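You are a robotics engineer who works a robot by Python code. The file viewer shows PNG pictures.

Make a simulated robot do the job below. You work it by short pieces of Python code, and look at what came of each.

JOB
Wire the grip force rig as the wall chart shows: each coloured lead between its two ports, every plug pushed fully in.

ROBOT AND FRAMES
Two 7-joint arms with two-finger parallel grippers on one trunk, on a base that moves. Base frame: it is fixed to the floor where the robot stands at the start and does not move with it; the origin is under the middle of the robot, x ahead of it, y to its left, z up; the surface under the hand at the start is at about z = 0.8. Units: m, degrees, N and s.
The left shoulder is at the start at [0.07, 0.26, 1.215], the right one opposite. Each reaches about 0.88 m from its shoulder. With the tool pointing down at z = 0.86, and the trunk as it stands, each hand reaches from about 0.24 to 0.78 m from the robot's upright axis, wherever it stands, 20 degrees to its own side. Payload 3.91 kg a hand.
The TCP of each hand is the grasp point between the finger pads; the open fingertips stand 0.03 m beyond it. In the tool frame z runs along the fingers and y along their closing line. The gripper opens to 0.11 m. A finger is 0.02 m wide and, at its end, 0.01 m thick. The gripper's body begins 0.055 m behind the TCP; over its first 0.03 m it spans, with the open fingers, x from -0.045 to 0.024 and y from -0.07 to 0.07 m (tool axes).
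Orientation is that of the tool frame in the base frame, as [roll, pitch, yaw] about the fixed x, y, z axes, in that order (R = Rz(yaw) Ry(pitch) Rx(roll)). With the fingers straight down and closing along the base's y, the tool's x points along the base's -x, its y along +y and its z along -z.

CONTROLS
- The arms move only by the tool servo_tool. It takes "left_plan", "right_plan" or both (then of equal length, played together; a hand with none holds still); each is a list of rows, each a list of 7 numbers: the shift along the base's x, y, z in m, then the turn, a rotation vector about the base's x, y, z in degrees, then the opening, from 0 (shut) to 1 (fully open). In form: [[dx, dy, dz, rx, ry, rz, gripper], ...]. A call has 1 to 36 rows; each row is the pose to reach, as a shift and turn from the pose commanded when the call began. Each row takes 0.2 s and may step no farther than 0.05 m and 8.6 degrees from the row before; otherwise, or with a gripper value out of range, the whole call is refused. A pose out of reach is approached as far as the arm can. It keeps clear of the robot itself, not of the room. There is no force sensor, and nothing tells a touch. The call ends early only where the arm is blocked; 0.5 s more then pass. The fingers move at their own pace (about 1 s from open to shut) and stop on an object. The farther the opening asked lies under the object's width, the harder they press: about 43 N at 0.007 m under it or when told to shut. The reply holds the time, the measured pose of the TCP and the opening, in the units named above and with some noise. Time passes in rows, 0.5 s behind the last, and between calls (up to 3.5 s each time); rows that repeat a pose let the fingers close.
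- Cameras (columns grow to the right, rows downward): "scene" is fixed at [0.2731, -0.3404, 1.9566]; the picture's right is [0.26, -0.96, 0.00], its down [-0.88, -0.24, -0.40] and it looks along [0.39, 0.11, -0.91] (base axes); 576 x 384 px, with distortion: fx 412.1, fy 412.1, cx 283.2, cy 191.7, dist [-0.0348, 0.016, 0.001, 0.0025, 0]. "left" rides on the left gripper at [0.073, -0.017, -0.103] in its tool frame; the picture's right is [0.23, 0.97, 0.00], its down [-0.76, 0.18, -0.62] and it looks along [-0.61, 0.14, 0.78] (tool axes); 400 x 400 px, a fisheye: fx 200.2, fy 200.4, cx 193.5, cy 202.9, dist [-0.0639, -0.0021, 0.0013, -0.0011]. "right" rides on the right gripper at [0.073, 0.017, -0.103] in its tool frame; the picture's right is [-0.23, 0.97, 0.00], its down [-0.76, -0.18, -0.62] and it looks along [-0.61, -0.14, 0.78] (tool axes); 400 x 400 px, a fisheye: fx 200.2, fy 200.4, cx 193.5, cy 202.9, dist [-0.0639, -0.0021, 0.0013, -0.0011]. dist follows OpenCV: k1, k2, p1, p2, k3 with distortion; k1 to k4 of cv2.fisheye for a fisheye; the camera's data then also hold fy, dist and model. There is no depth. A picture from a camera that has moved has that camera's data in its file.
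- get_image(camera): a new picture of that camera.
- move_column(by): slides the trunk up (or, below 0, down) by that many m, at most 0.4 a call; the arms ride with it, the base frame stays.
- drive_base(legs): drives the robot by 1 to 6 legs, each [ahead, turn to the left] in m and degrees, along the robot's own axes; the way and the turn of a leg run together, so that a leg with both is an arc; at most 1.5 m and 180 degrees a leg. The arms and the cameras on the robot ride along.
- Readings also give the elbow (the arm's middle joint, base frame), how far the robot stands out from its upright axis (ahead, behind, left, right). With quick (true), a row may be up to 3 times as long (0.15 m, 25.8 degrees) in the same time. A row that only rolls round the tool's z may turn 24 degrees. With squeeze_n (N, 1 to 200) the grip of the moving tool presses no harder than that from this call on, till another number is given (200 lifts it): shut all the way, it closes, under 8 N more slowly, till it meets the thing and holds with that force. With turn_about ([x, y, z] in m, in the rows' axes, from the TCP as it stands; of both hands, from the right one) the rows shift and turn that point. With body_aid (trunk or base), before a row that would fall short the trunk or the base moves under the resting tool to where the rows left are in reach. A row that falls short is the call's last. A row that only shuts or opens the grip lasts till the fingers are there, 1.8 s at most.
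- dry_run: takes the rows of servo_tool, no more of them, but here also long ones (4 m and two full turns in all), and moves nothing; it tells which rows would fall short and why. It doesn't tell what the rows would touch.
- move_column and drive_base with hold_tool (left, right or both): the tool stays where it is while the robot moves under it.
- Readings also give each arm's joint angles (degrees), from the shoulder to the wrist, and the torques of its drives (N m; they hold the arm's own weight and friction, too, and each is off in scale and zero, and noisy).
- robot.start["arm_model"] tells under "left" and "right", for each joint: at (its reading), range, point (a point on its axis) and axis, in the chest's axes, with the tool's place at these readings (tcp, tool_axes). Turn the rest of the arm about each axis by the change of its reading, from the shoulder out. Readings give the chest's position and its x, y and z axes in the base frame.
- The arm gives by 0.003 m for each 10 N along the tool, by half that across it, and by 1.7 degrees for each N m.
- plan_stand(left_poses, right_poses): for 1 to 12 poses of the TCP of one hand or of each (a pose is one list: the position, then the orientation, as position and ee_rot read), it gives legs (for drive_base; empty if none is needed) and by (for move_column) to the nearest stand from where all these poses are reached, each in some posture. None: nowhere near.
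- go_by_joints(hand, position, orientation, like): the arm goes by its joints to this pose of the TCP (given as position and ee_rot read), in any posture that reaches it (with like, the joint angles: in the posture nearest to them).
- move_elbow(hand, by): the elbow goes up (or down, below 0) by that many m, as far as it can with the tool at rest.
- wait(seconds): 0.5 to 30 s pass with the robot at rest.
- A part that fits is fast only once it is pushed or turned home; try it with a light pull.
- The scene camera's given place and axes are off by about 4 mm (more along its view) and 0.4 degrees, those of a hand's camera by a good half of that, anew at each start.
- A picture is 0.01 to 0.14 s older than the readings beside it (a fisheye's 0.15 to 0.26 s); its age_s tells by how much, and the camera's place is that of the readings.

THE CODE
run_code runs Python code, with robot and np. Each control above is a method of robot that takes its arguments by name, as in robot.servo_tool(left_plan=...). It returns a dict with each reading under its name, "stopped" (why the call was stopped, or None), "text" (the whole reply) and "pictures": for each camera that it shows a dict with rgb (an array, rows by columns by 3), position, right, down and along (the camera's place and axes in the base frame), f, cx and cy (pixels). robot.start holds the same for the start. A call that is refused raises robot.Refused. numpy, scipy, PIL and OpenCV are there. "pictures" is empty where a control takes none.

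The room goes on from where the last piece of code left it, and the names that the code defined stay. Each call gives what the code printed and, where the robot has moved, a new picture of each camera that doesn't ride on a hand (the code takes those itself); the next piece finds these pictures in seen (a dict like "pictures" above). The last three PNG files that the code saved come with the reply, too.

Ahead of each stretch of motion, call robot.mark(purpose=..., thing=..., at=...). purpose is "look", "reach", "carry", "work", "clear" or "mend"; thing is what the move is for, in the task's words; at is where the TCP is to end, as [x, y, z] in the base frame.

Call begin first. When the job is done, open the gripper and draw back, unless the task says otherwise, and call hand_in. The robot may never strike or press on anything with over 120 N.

Request:
begin()

```text
The code runs in /workdir/runs/start0.
time_s: 0.0
left_position: [0.554, 0.0602, 1.1253]
left_ee_rot: [180.0, 0.0, 179.9]
left_grip_width: 0.1101
left_joint angles: [118.5, 4.1, -105.1, 78.2, -83.6, 30.4, 162.0]
left_joint torques: [26.62, 2.24, 5.74, -1.45, 0.02, 0.14, -0.03]
left_elbow: [0.4096, 0.2574, 1.3877]
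right_position: [0.424, -0.4818, 1.1273]
right_ee_rot: [179.9, 0.0, 180.0]
right_grip_width: 0.1099
right_joint angles: [-21.3, 130.2, 19.8, 111.2, -68.6, 31.6, 132.0]
right_joint torques: [11.2, 14.35, 5.94, -4.11, -0.05, -0.12, 0.18]
right_elbow: [0.1894, -0.5435, 1.4407]
trunk travel left (down, up): [-0.725, 0.215]
robot x, y, heading: [-0.0005, -0.0021, -0.1]
stands out: [0.604, 0.284, 0.328, 0.626]
chest position: [-0.0001, 0.0008, 1.2148]
chest axes: [[1.0, 0.0, -0.0002], [0.0, 1.0, 0.0002], [0.0002, -0.0002, 1.0]]
at 0 s; pictures: scene
```

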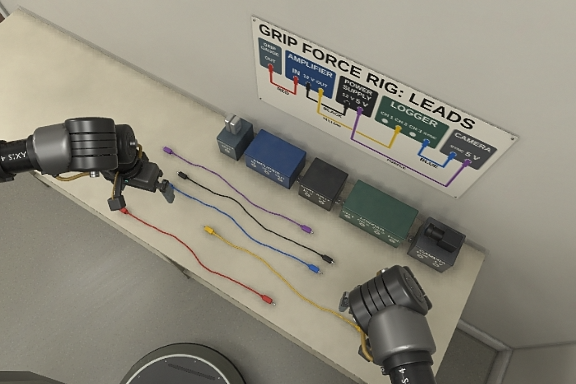

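```python
from PIL import Image
import cv2, json
print(robot.start.keys())
print(robot.start['text'])
print(robot.start['arm_model'])
s=robot.get_image(camera='scene'); print(s['text']); 
P0=s['pictures']['scene']
print({k:v for k,v in P0.items() if k!='rgb'})
im=Image.fromarray(P0['rgb'])
im.crop((240,0,520,210)).resize((1400,1050),Image.LANCZOS).save('chart.png')
L0=robot.get_image(camera='left')['pictures']['left']; R0=robot.get_image(camera='right')['pictures']['right']
print({k:v for k,v in L0.items() if k!='rgb'})
Image.fromarray(L0['rgb']).resize((1000,1000),Image.LANCZOS).save('l.png')
Image.fromarray(R0['rgb']).resize((1000,1000),Image.LANCZOS).save('r.png')
```

```text
dict_keys(['stopped', 'text', 'time_s', 'left_position', 'left_ee_rot', 'left_grip_width', 'left_joint angles', 'left_joint torques', 'left_elbow', 'right_position', 'right_ee_rot', 'right_grip_width', 'right_joint angles', 'right_joint torques', 'right_elbow', 'trunk travel left (down, up)', 'robot x, y, heading', 'stands out', 'chest position', 'chest axes', 'pictures', 'arm_model'])
time_s: 0.0
left_position: [0.554, 0.0602, 1.1253]
left_ee_rot: [180.0, 0.0, 179.9]
left_grip_width: 0.1101
left_joint angles: [118.5, 4.1, -105.1, 78.2, -83.6, 30.4, 162.0]
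left_joint torques: [26.62, 2.24, 5.74, -1.45, 0.02, 0.14, -0.03]
left_elbow: [0.4096, 0.2574, 1.3877]
right_position: [0.424, -0.4818, 1.1273]
right_ee_rot: [179.9, 0.0, 180.0]
right_grip_width: 0.1099
right_joint angles: [-21.3, 130.2, 19.8, 111.2, -68.6, 31.6, 132.0]
right_joint torques: [11.2, 14.35, 5.94, -4.11, -0.05, -0.12, 0.18]
right_elbow: [0.1894, -0.5435, 1.4407]
trunk travel left (down, up): [-0.725, 0.215]
robot x, y, heading: [-0.0005, -0.0021, -0.1]
stands out: [0.604, 0.284, 0.328, 0.626]
chest position: [-0.0001, 0.0008, 1.2148]
chest axes: [[1.0, 0.0, -0.0002], [0.0, 1.0, 0.0002], [0.0002, -0.0002, 1.0]]
{'left': {'at': [118.54, 4.09, -105.13, 78.22, -83.65, 30.43, 162.02], 'range': [[-66.0, 170.0], [-23.0, 147.0], [-147.0, 147.0], [2.0, 144.0], [-84.0, 84.0], [-115.0, 115.0], [-172.0, 172.0]], 'point': [[0.0698, 0.188, 0.0], [0.0698, 0.2604, 0.0], [0.1693, 0.2685, 0.0541], [0.4071, 0.2576, 0.1743], [0.5161, 0.0504, 0.168], [0.5535, 0.0625, 0.1012], [0.5535, 0.0625, 0.0462]], 'axis': [[0.0, -1.0, 0.0002], [-0.4779, 0.0002, 0.8784], [-0.8762, -0.0714, -0.4767], [0.445, 0.2602, -0.8569], [-0.8199, -0.2665, -0.5067], [-0.3088, 0.9511, -0.0006], [-0.0005, 0.0005, 1.0]], 'slides': [False, False, False, False, False, False, False], 'tcp': [0.5536, 0.0625, -0.0888], 'tool_axes': [[-1.0, -0.0001, -0.0005], [-0.0001, 1.0, -0.0005], [0.0005, -0.0005, -1.0]]}, 'right': {'at': [-21.31, 130.16, 19.84, 111.16, -68.64, 31.6, 131.96], 'range': [[-66.0, 170.0], [-23.0, 147.0], [-147.0, 147.0], [2.0, 144.0], [-84.0, 84.0], [-115.0, 115.0], [-172.0, 172.0]], 'point': [[0.0698, -0.1875, 0.0001], [0.0698, -0.2599, 0.0001], [0.0964, -0.3467, 0.0684], [0.1886, -0.5423, 0.2244], [0.3966, -0.4505, 0.1687], [0.4238, -0.4808, 0.1027], [0.4238, -0.4808, 0.0477]], 'axis': [[0.0, -1.0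, 0.0002], [-0.9317, 0.0001, 0.3633], [0.2343, -0.7642, 0.601], [-0.055, 0.6068, 0.793], [0.5689, -0.6336, 0.5243], [0.7442, 0.668, -0.0002], [0.0002, -0.0005, -1.0]], 'slides': [False, False, False, False, False, False, False], 'tcp': [0.4238, -0.4809, -0.0873], 'tool_axes': [[-1.0, 0.0008, -0.0002], [0.0008, 1.0, -0.0005], [0.0002, -0.0005, -1.0]]}}
taken
{'position': array([ 0.2731, -0.3404,  1.9566]), 'right': array([ 0.2622, -0.965 ,  0.    ]), 'down': array([-0.8828, -0.2399, -0.4039]), 'along': array([ 0.3898,  0.1059, -0.9148]), 'f': 412.1, 'cx': 283.2, 'cy': 191.7, 'fy': 412.1, 'dist': array([-0.0348,  0.016 ,  0.001 ,  0.0025,  0.    ]), 'model': 'radial', 'age_s': 0.024}
{'position': array([0.4811, 0.0437, 1.2288]), 'right': array([-2.263e-01,  9.740e-01, -7.000e-04]), 'down': array([0.7614, 0.1774, 0.6235]), 'along': array([ 0.6075,  0.1406, -0.7818]), 'f': 200.2, 'cx': 193.5, 'cy': 202.9, 'fy': 200.4, 'dist': array([-0.0639, -0.0021,  0.0013, -0.0011]), 'model': 'fisheye', 'age_s': 0.217}
at 0 s; pictures: chart.png, l.png, r.png
```

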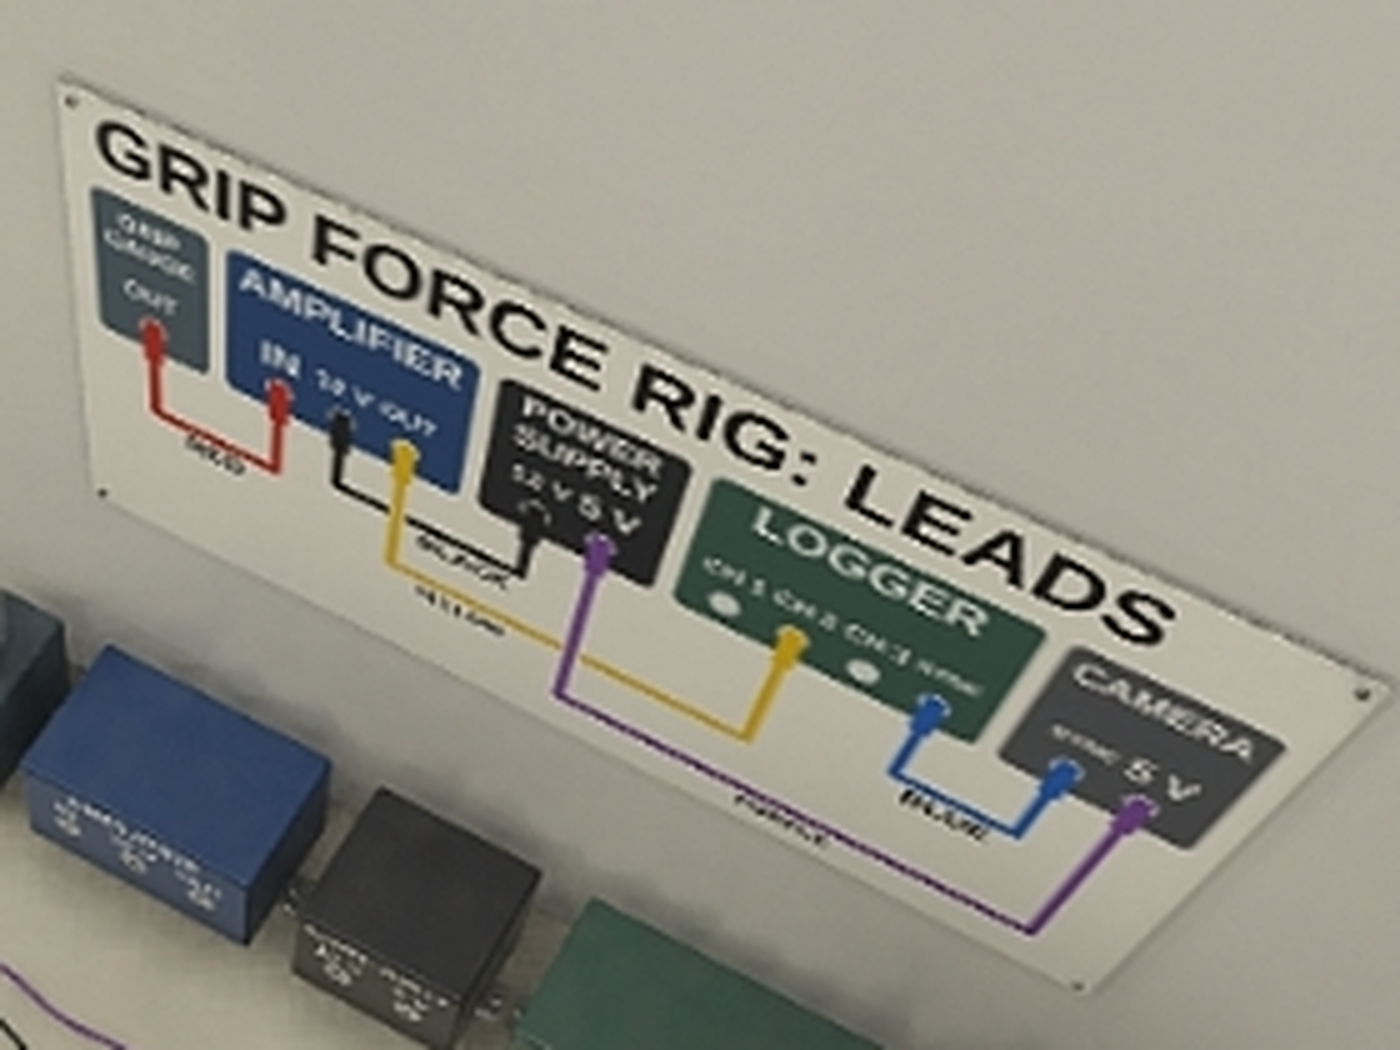

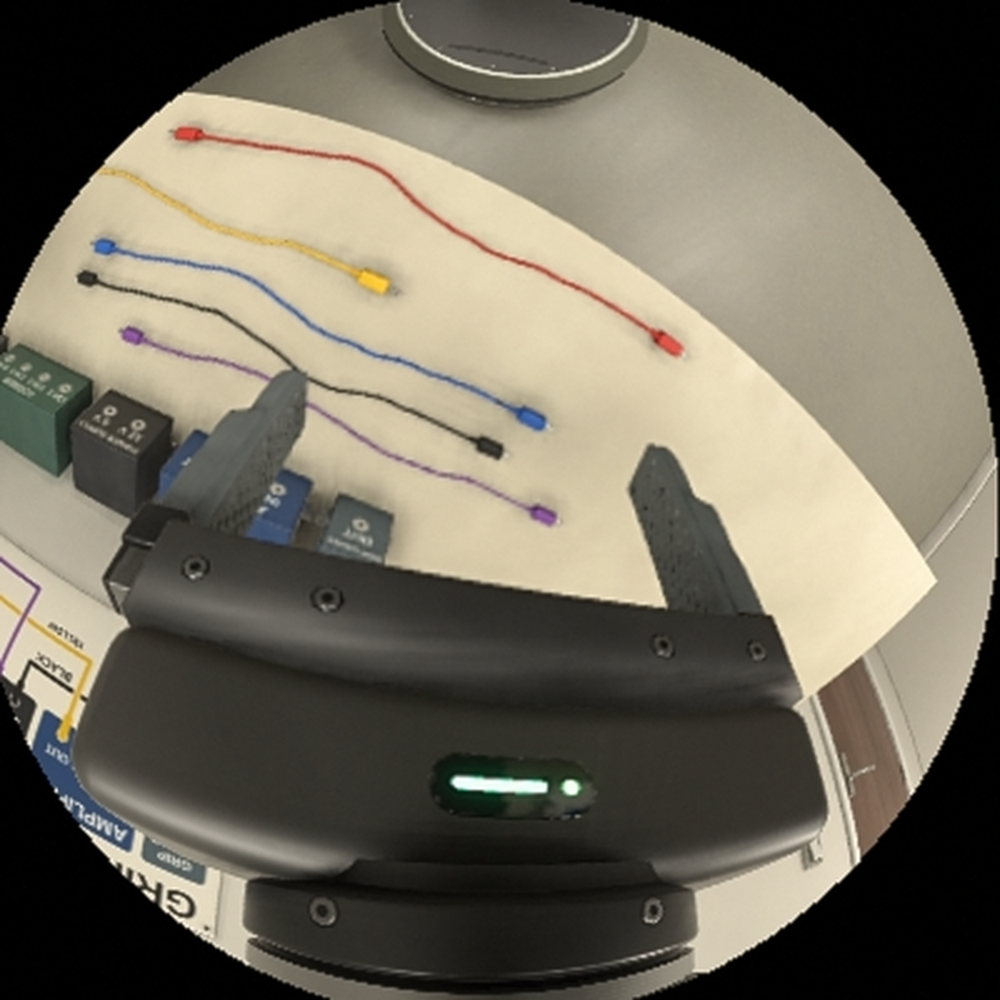

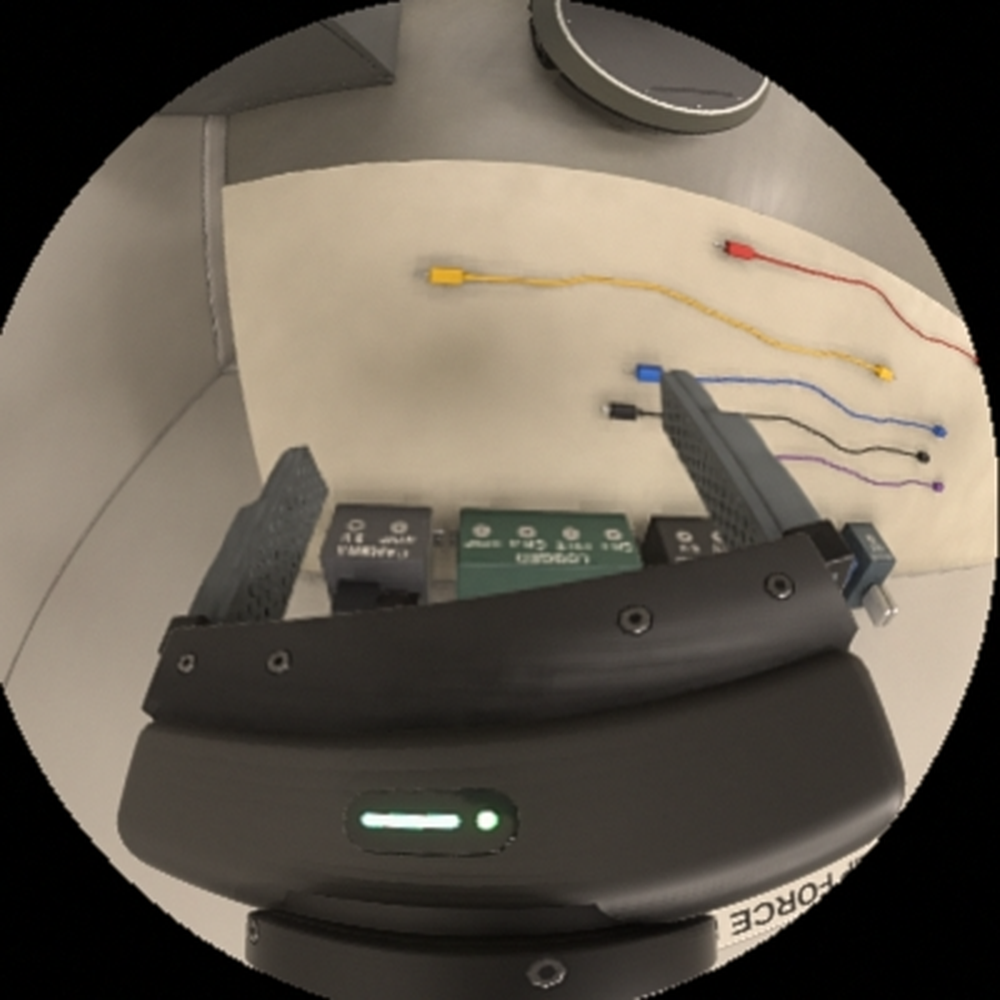

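```python
from scipy.spatial.transform import Rotation as Rot
def Rc(P): return np.array([P['right'],P['down'],P['along']],float)
def proj(P,X):
    X=np.asarray(X,float); sh=X.shape[:-1]; X=X.reshape(-1,3)
    c=(X-P['position'])@Rc(P).T
    d=P['dist']
    if P['model']=='fisheye':
        r=np.hypot(c[:,0],c[:,1]); th=np.arctan2(r,c[:,2])
        td=th*(1+d[0]*th**2+d[1]*th**4+d[2]*th**6+d[3]*th**8)
        k=td/np.maximum(r,1e-12)
        u=P['f']*c[:,0]*k+P['cx']; v=P['fy']*c[:,1]*k+P['cy']
        bad=th>1.45; u[bad]=-1e3
    else:
        x=c[:,0]/c[:,2]; y=c[:,1]/c[:,2]; r2=x*x+y*y
        k=1+d[0]*r2+d[1]*r2**2+d[4]*r2**3
        xd=x*k+2*d[2]*x*y+d[3]*(r2+2*x*x); yd=y*k+d[2]*(r2+2*y*y)+2*d[3]*x*y
        u=P['f']*xd+P['cx']; v=P['fy']*yd+P['cy']
    return np.stack([u,v],-1).reshape(sh+(2,))
def ray(P,uv):
    u,v=uv; d=P['dist']
    x=(u-P['cx'])/P['f']; y=(v-P['cy'])/P['fy']
    if P['model']=='fisheye':
        td=np.hypot(x,y); th=td
        for _ in range(30):
            th=td/(1+d[0]*th**2+d[1]*th**4+d[2]*th**6+d[3]*th**8)
        c=np.array([np.sin(th)*x/max(td,1e-12),np.sin(th)*y/max(td,1e-12),np.cos(th)])
    else:
        K=np.array([[P['f'],0,P['cx']],[0,P['fy'],P['cy']],[0,0,1]])
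        p=cv2.undistortPoints(np.array([[[u,v]]],float),K,np.array(d,float))[0,0]
        c=np.array([p[0],p[1],1.]); c/=np.linalg.norm(c)
    w=np.linalg.solve(Rc(P),c)
    return w/np.linalg.norm(w)
def hit(P,uv,ax,val):
    r=ray(P,uv); t=(val-P['position'][ax])/r[ax]; return P['position']+t*r
def tri(obs):
    A=np.zeros((3,3)); b=np.zeros(3)
    for P,uv in obs:
        r=ray(P,uv); M=np.eye(3)-np.outer(r,r); A+=M; b+=M@P['position']
    X=np.linalg.solve(A,b)
    return X,[np.round(proj(P,X)-np.array(uv),1) for P,uv in obs]
def avg(cam,n=8):
    Ps=[robot.get_image(camera=cam)['pictures'][cam] for _ in range(n)]
    P=dict(Ps[-1]); P['rgb']=np.mean([p['rgb'].astype(np.float32) for p in Ps],0)
    for k in ['position','right','down','along']: P[k]=np.mean([p[k] for p in Ps],0)
    return P
def u8(a): return np.clip(a,0,255).astype(np.uint8)
def warp(P,O,ex,ey,W,H,res):
    j,i=np.meshgrid(np.arange(W),np.arange(H))
    X=np.array(O)+res*(j[...,None]*np.array(ex,float)+i[...,None]*np.array(ey,float))
    uv=proj(P,X).astype(np.float32)
    return u8(cv2.remap(P['rgb'].astype(np.float32),uv[...,0],uv[...,1],cv2.INTER_CUBIC))
def top(P,z,x0,x1,y0,y1,res=0.001,grid=0.05):
    W=int((y1-y0)/res);H=int((x1-x0)/res)
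    im=warp(P,[x1,y1,z],[0,-1,0],[-1,0,0],W,H,res).copy()
    if grid:
        for x in np.arange(np.ceil(x0/grid)*grid,x1,grid):
            i=int(round((x1-x)/res)); cv2.line(im,(0,i),(12,i),(255,0,0),1); cv2.putText(im,'%.3f'%x,(14,i+4),0,0.4,(255,0,0),1)
            for y in np.arange(np.ceil(y0/grid)*grid,y1,grid):
                j=int(round((y1-y)/res)); cv2.drawMarker(im,(j,i),(255,0,0),cv2.MARKER_CROSS,5,1)
        for y in np.arange(np.ceil(y0/grid)*grid,y1,grid):
            j=int(round((y1-y)/res)); cv2.line(im,(j,0),(j,12),(255,0,0),1); cv2.putText(im,'%.3f'%y,(j-18,24),0,0.35,(255,0,0),1)
    return im
def save(n,a): Image.fromarray(u8(a)).save(n)
def crop(P,u0,v0,u1,v1,k,grid=10):
    im=u8(cv2.resize(P['rgb'][v0:v1,u0:u1].astype(np.float32),None,fx=k,fy=k,interpolation=cv2.INTER_CUBIC)).copy()
    if grid:
        for u in range(int(np.ceil(u0/grid))*grid,u1,grid):
            j=int((u-u0+.5)*k); cv2.line(im,(j,0),(j,8),(255,0,0),1); cv2.putText(im,str(u),(j-12,20),0,0.35,(255,0,0),1)
        for v in range(int(np.ceil(v0/grid))*grid,v1,grid):
            i=int((v-v0+.5)*k); cv2.line(im,(0,i),(8,i),(255,0,0),1); cv2.putText(im,str(v),(10,i+4),0,0.35,(255,0,0),1)
    return im
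S0=avg('scene',12); L0=avg('left',12); R0=avg('right',12)
print(np.std(robot.get_image(camera='scene')['pictures']['scene']['rgb']-S0['rgb']))
save('a.png',top(S0,0.8,0.2,0.95,-0.85,0.45,0.001))
save('b.png',crop(S0,200,100,480,290,5))
save('c.png',crop(S0,100,130,380,330,5))
```

```text
0.8076057
at 0 s; pictures: a.png, b.png, c.png
```

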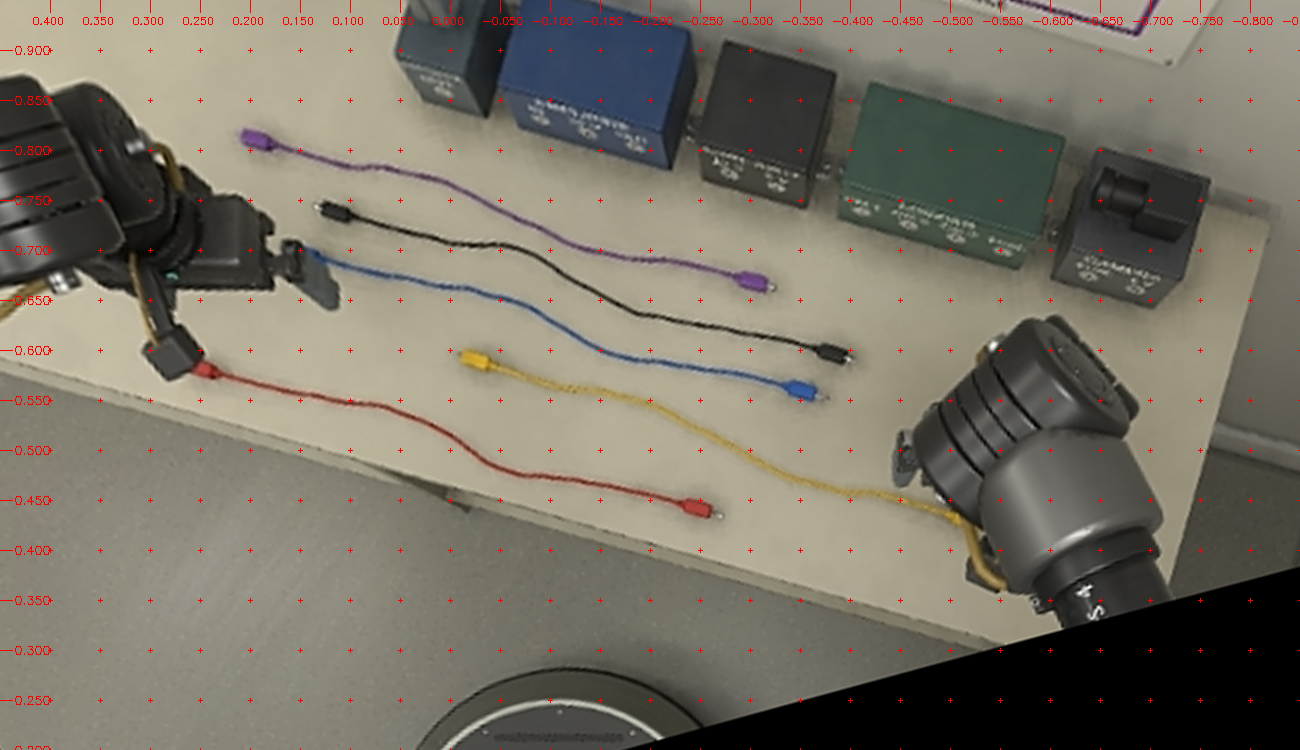

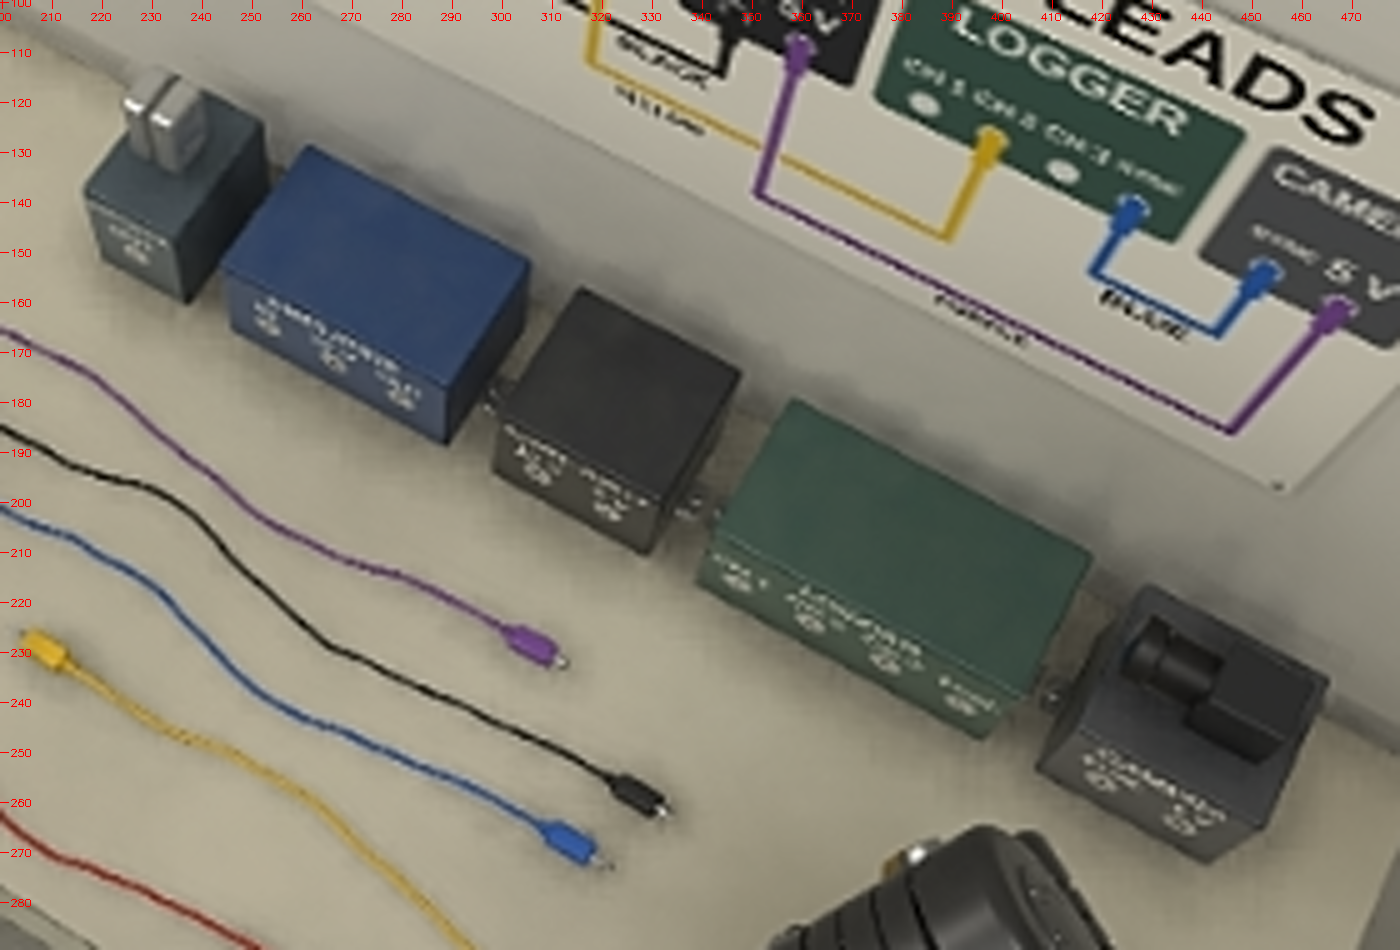

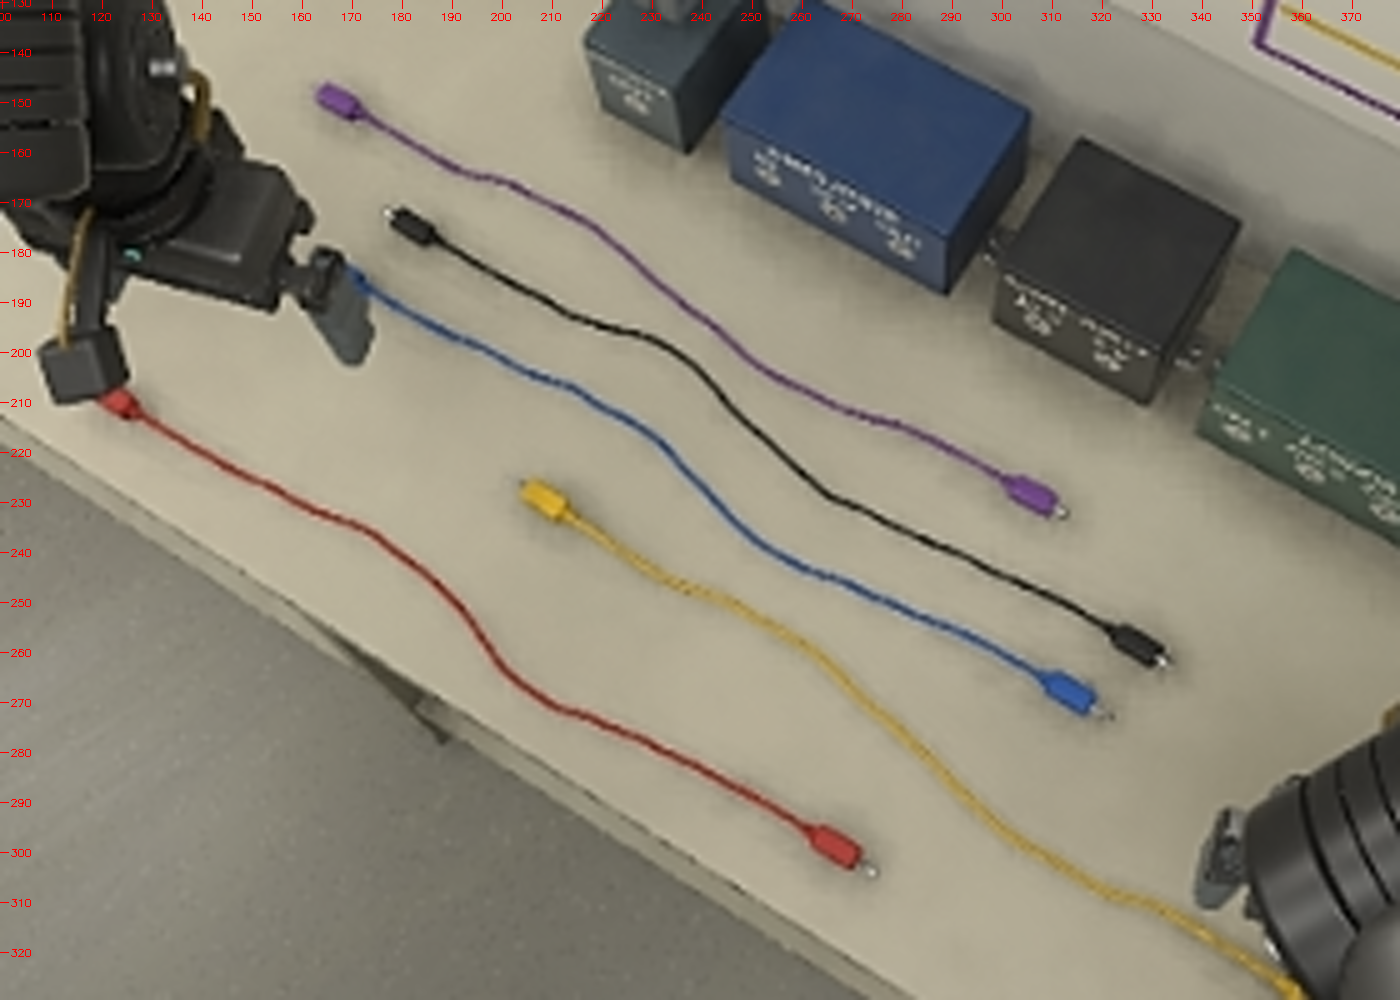

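```python
save('a.png',crop(L0,0,30,280,240,5))
save('b.png',crop(R0,120,80,400,270,5))
save('c.png',np.vstack([top(L0,0.8,0.3,0.95,-0.85,0.45,0.001),top(R0,0.8,0.3,0.95,-0.85,0.45,0.001)]))
```

```text
at 0 s; pictures: a.png, b.png, c.png
```

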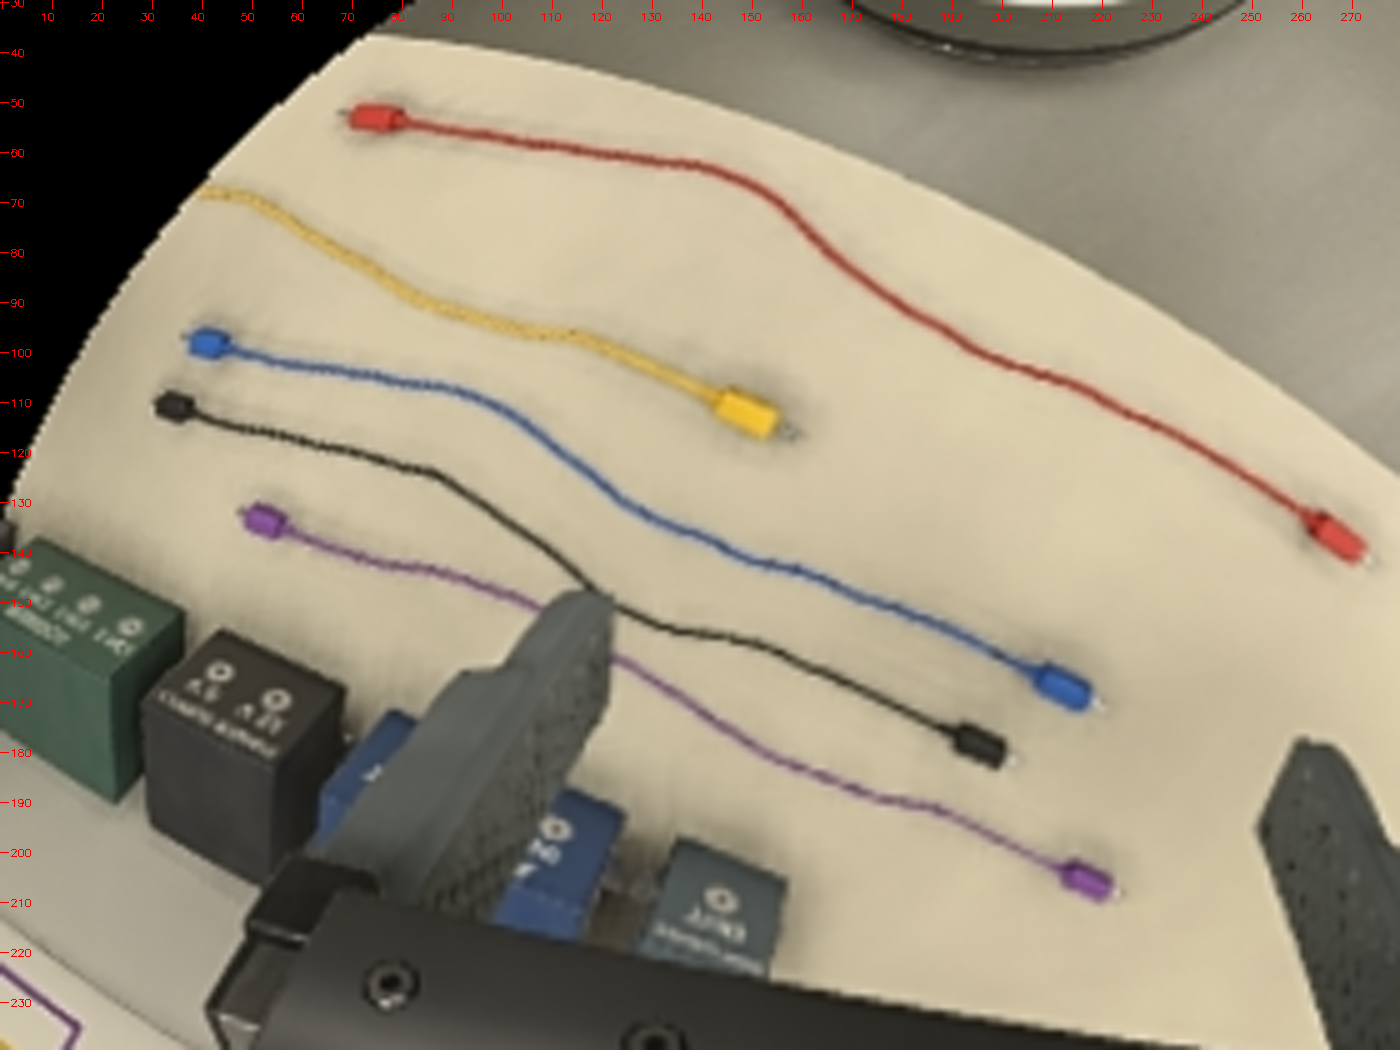

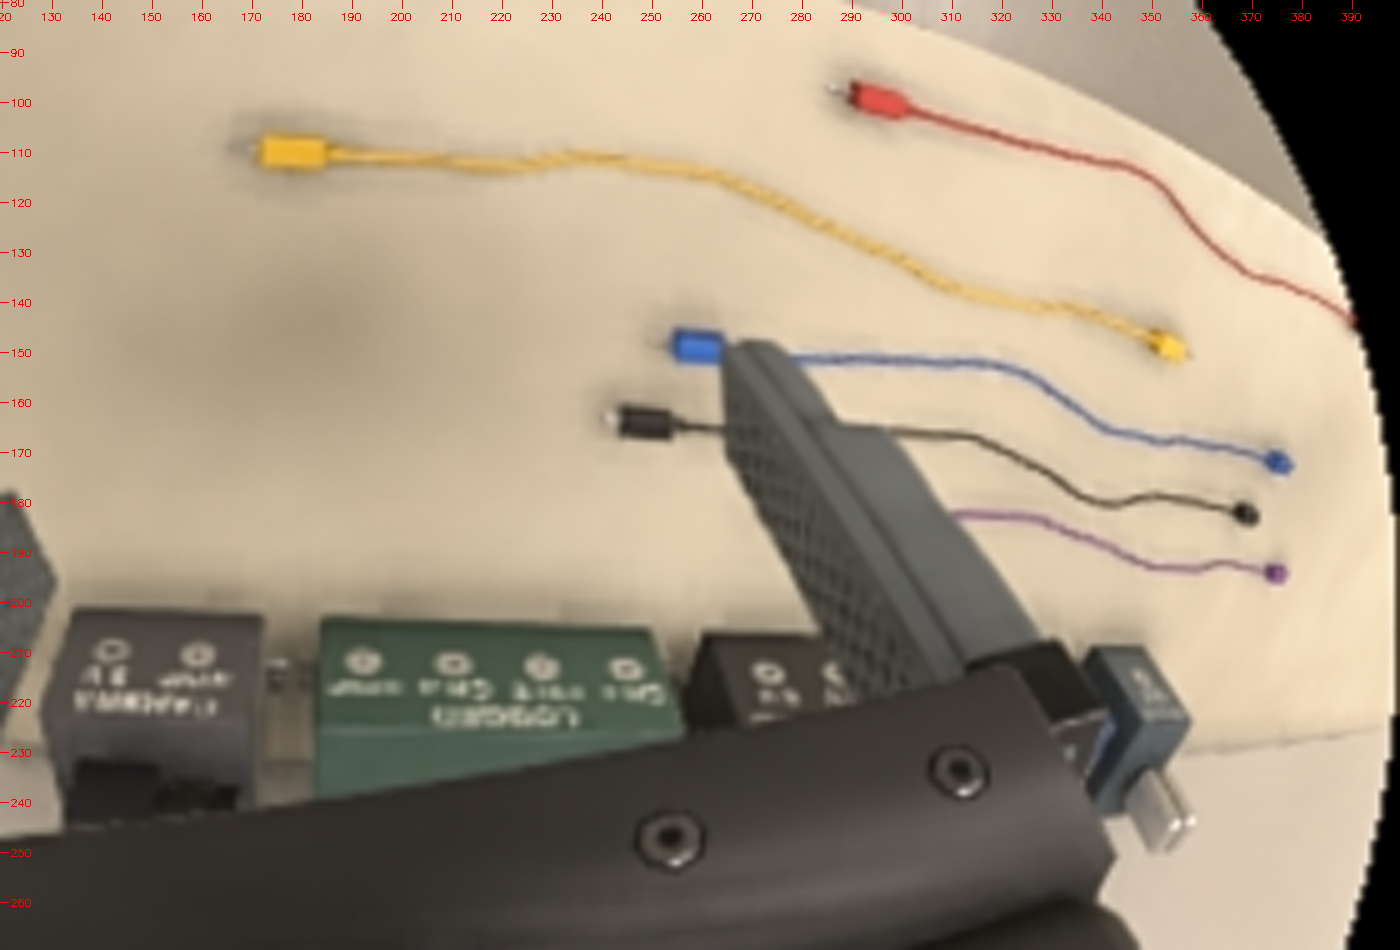

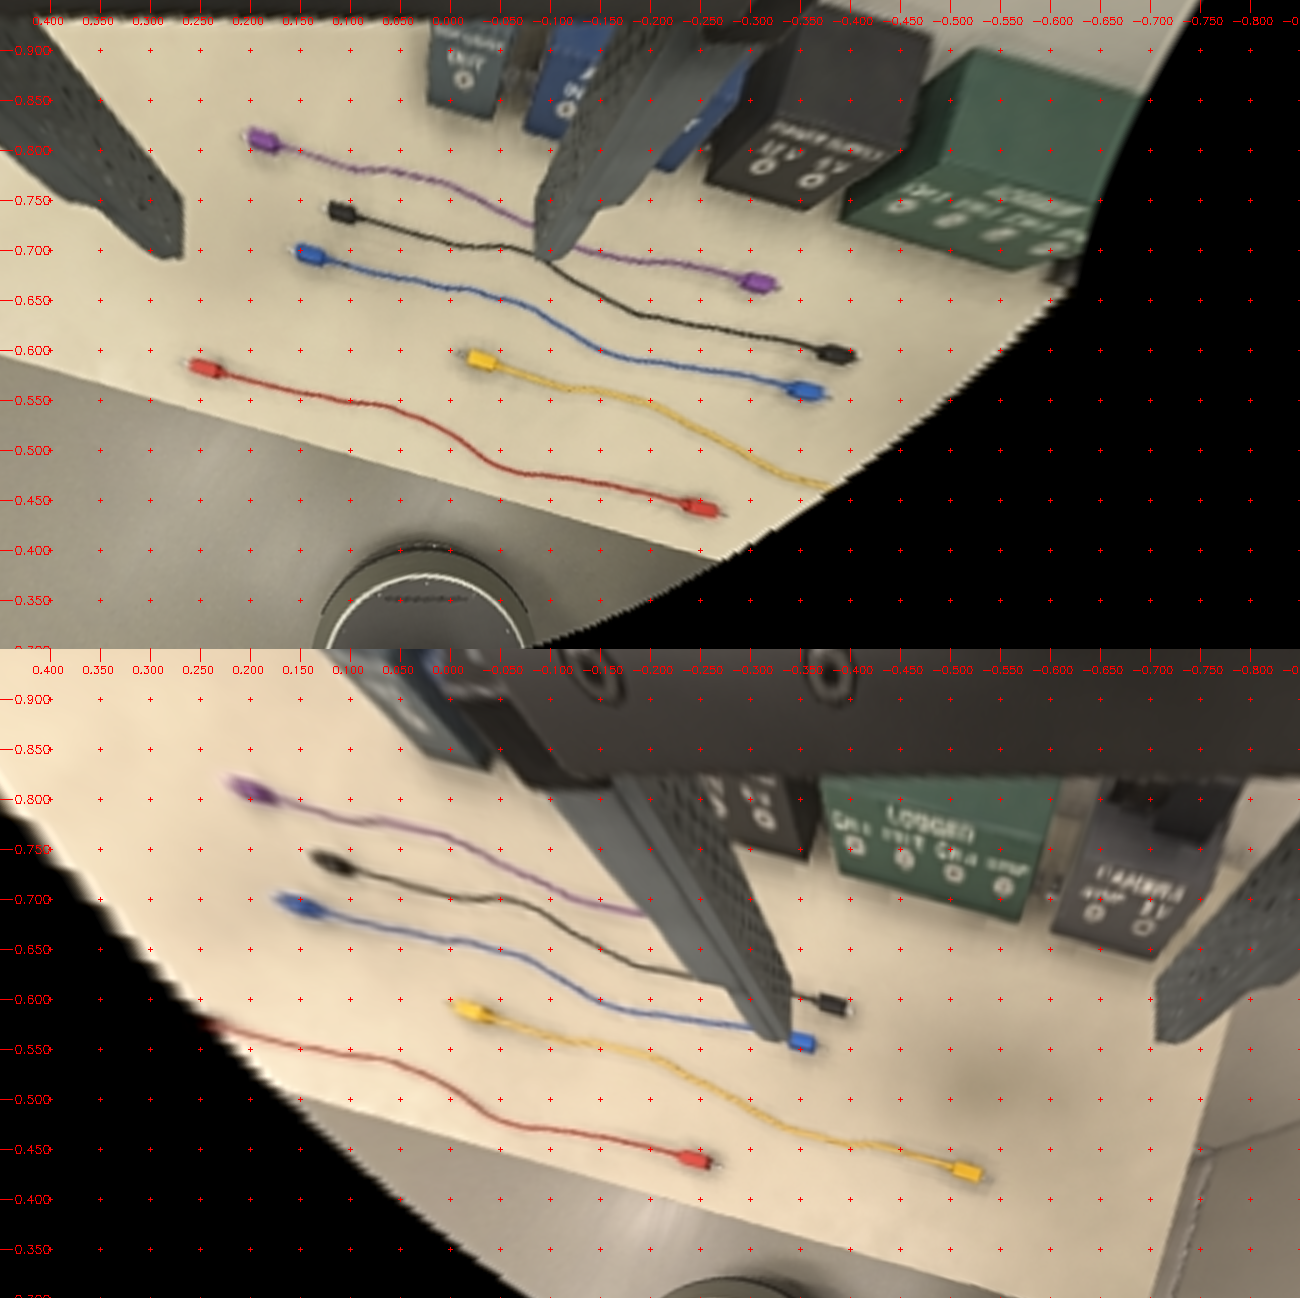

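```python
names=['gOUT','aIN','a12','aOUT','p12','p5','CH1','CH2','CH3','lSYNC','cSYNC','c5']
os_=dict(zip(names,[(226.5,149.7),(253.1,164.1),(266.1,171.7),(279.5,179.3),(307.1,194.7),(321.1,201.7),(347.1,215.7),(361.7,223.9),(376.5,232.1),(391.7,240.5),(419.5,255.7),(435.5,264.1)]))
ol={'gOUT':(143.5,209.3),'aIN':(110.7,195.3),'p12':(54.9,169.5),'p5':(43.3,163.7),'CH1':(25.5,154.7),'CH2':(17.3,150.3),'CH3':(9.9,146.5),'lSYNC':(3.1,142.9)}
orr={'c5':(141.7,209.5),'cSYNC':(159.1,210.3),'lSYNC':(192.1,211.7),'CH3':(210.3,212.3),'CH2':(227.9,212.9),'CH1':(244.7,213.3),'p5':(272.9,214.1),'gOUT':(347.5,214.9)}
for n in names:
    obs=[(S0,os_[n])]
    if n in ol: obs.append((L0,ol[n]))
    if n in orr: obs.append((R0,orr[n]))
    if len(obs)>1:
        X,e=tri(obs); print(n,X.round(4),e)
    if n in ol and n in orr: print('    LR',tri(obs[1:]))
def px(x,y,u0,v0,k): return (u0+x/k-.5,v0+y/k-.5)
pl={'redR':[(S0,px(837,848,100,130,5)),(L0,px(374,118,0,30,5)),(R0,px(875,101,120,80,5))],
'yelL':[(S0,px(546,499,100,130,5)),(L0,px(749,413,0,30,5)),(R0,px(1170,346,120,80,5))],
'bluR':[(S0,px(1071,694,100,130,5)),(L0,px(207,343,0,30,5)),(R0,px(698,346,120,80,5))],
'blkR':[(S0,px(1140,648,100,130,5)),(L0,px(173,406,0,30,5)),(R0,px(645,423,120,80,5))],
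'blkL':[(S0,px(411,226,100,130,5)),(L0,px(982,747,0,30,5)),(R0,px(1246,514,120,80,5))],
'purL':[(S0,px(338,101,100,130,5)),(L0,px(1089,882,0,30,5)),(R0,px(1276,573,120,80,5))],
'purR':[(S0,px(1034,495,100,130,5)),(L0,px(264,521,0,30,5))],
}
for n,o in pl.items(): print(n,tri(o))
```

```text
gOUT [ 0.838  -0.0062  0.8364] [array([0.7, 1.4]), array([1.2, 0.5]), array([0. , 0.8])]
    LR (array([ 0.83385298, -0.00894362,  0.83779126]), [array([ 0.2, -0.5]), array([-0. ,  0.4])])
aIN [ 0.8106 -0.0999  0.8402] [array([0.2, 1. ]), array([0.3, 1.1])]
p12 [ 0.7587 -0.2818  0.8368] [array([0. , 0.2]), array([0. , 0.2])]
p5 [ 0.7462 -0.3275  0.8358] [array([0.1, 0.9]), array([0.3, 0.3]), array([0.1, 0.6])]
    LR (array([ 0.74435599, -0.32788337,  0.83605836]), [array([ 0.1, -0.2]), array([-0. ,  0.2])])
CH1 [ 0.7231 -0.41    0.8353] [array([0., 1.]), array([0.3, 0.3]), array([0.1, 0.7])]
    LR (array([ 0.72116147, -0.41015842,  0.83560694]), [array([ 0.1, -0.2]), array([-0. ,  0.2])])
CH2 [ 0.7103 -0.4553  0.8348] [array([-0. ,  0.8]), array([0.2, 0.3]), array([0. , 0.5])]
    LR (array([ 0.70869696, -0.45520964,  0.83517676]), [array([ 0.1, -0.1]), array([-0. ,  0.2])])
CH3 [ 0.6976 -0.5007  0.8346] [array([-0. ,  0.6]), array([0.2, 0.1]), array([0. , 0.6])]
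    LR (array([ 0.69634153, -0.50064169,  0.83483481]), [array([ 0.1, -0.2]), array([-0. ,  0.3])])
lSYNC [ 0.684  -0.5465  0.8354] [array([0. , 0.6]), array([0.2, 0. ]), array([0.1, 0.6])]
    LR (array([ 0.68294844, -0.54642323,  0.83561749]), [array([ 0.1, -0.2]), array([-0. ,  0.3])])
cSYNC [ 0.6647 -0.6315  0.8272] [array([0.4, 0.2]), array([0.4, 0. ])]
c5 [ 0.6526 -0.6783  0.8261] [array([0.4, 0.3]), array([0.5, 0.1])]
redR (array([ 0.44087737, -0.24857325,  0.80304584]), [array([0.1, 0.2]), array([ 0.4, -0.6]), array([0.1, 0.8])])
yelL (array([ 0.58699613, -0.0281699 ,  0.80701499]), [array([-0.1,  0.7]), array([ 0.5, -0.4]), array([-0. ,  0.9])])
bluR (array([ 0.55711441, -0.35267025,  0.80339444]), [array([0.1, 0.5]), array([ 0.3, -0.3]), array([0.2, 0.9])])
blkR (array([ 0.5936395 , -0.38371648,  0.80309858]), [array([-0.2,  0.4]), array([ 0.1, -0.1]), array([-0.1,  0.6])])
blkL (array([0.73447485, 0.11133214, 0.80451807]), [array([0.6, 0.9]), array([1.2, 0. ]), array([0. , 0.8])])
purL (array([0.80563586, 0.18938593, 0.80468038]), [array([0.5, 1. ]), array([1.1, 0.1]), array([-0.1,  0.8])])
purR (array([ 0.6657533 , -0.30373063,  0.80597211]), [array([-0.1,  0.4]), array([-0. ,  0.5])])
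at 0 s; pictures: none, as the robot has not moved
```

```python
import time
t=time.time()
rs=[robot.get_image(camera='left') for _ in range(10)]
print(time.time()-t, rs[0].keys())
print(np.array([r['pictures']['left']['position'] for r in rs]))
print(np.array([r['pictures']['left']['along'] for r in rs]))
TH=np.radians(-15.7)
U=np.array([np.cos(TH),np.sin(TH),0]); V=np.array([-np.sin(TH),np.cos(TH),0]); Z=np.array([0,0,1.])
def B(u,v,z): return u*U+v*V+z*Z
def toB(X): X=np.asarray(X); return np.array([X@U,X@V,X@Z]).T
ims=[warp(P,B(0.806,0.3,0.93),-V,-Z,1400,250,0.0006) for P in (S0,L0,R0)]
save('a.png',np.vstack(ims))
# chart
ims=[warp(S0,B(0.935,0.25,1.25),-V,-Z,1400,700,0.0006)]
save('b.png',ims[0])
print(robot.start['arm_model']['left'].keys())
print([m for m in dir(robot) if not m.startswith('_')])
```

```text
5.186703205108643 dict_keys(['stopped', 'text', 'taken', 'pictures'])
[[0.4811 0.0437 1.2288]
 [0.4811 0.0437 1.2288]
 [0.4811 0.0437 1.2288]
 [0.4811 0.0437 1.2288]
 [0.4811 0.0437 1.2288]
 [0.4811 0.0437 1.2288]
 [0.4811 0.0437 1.2288]
 [0.4811 0.0437 1.2288]
 [0.4811 0.0437 1.2288]
 [0.4811 0.0437 1.2288]]
[[ 0.6075  0.1406 -0.7818]
 [ 0.6075  0.1406 -0.7818]
 [ 0.6075  0.1406 -0.7818]
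 [ 0.6075  0.1406 -0.7818]
 [ 0.6075  0.1406 -0.7818]
 [ 0.6075  0.1406 -0.7818]
 [ 0.6075  0.1406 -0.7818]
 [ 0.6075  0.1406 -0.7818]
 [ 0.6075  0.1406 -0.7818]
 [ 0.6075  0.1406 -0.7818]]
dict_keys(['at', 'range', 'point', 'axis', 'slides', 'tcp', 'tool_axes'])
['Refused', 'start']
at 0 s; pictures: a.png, b.png
```

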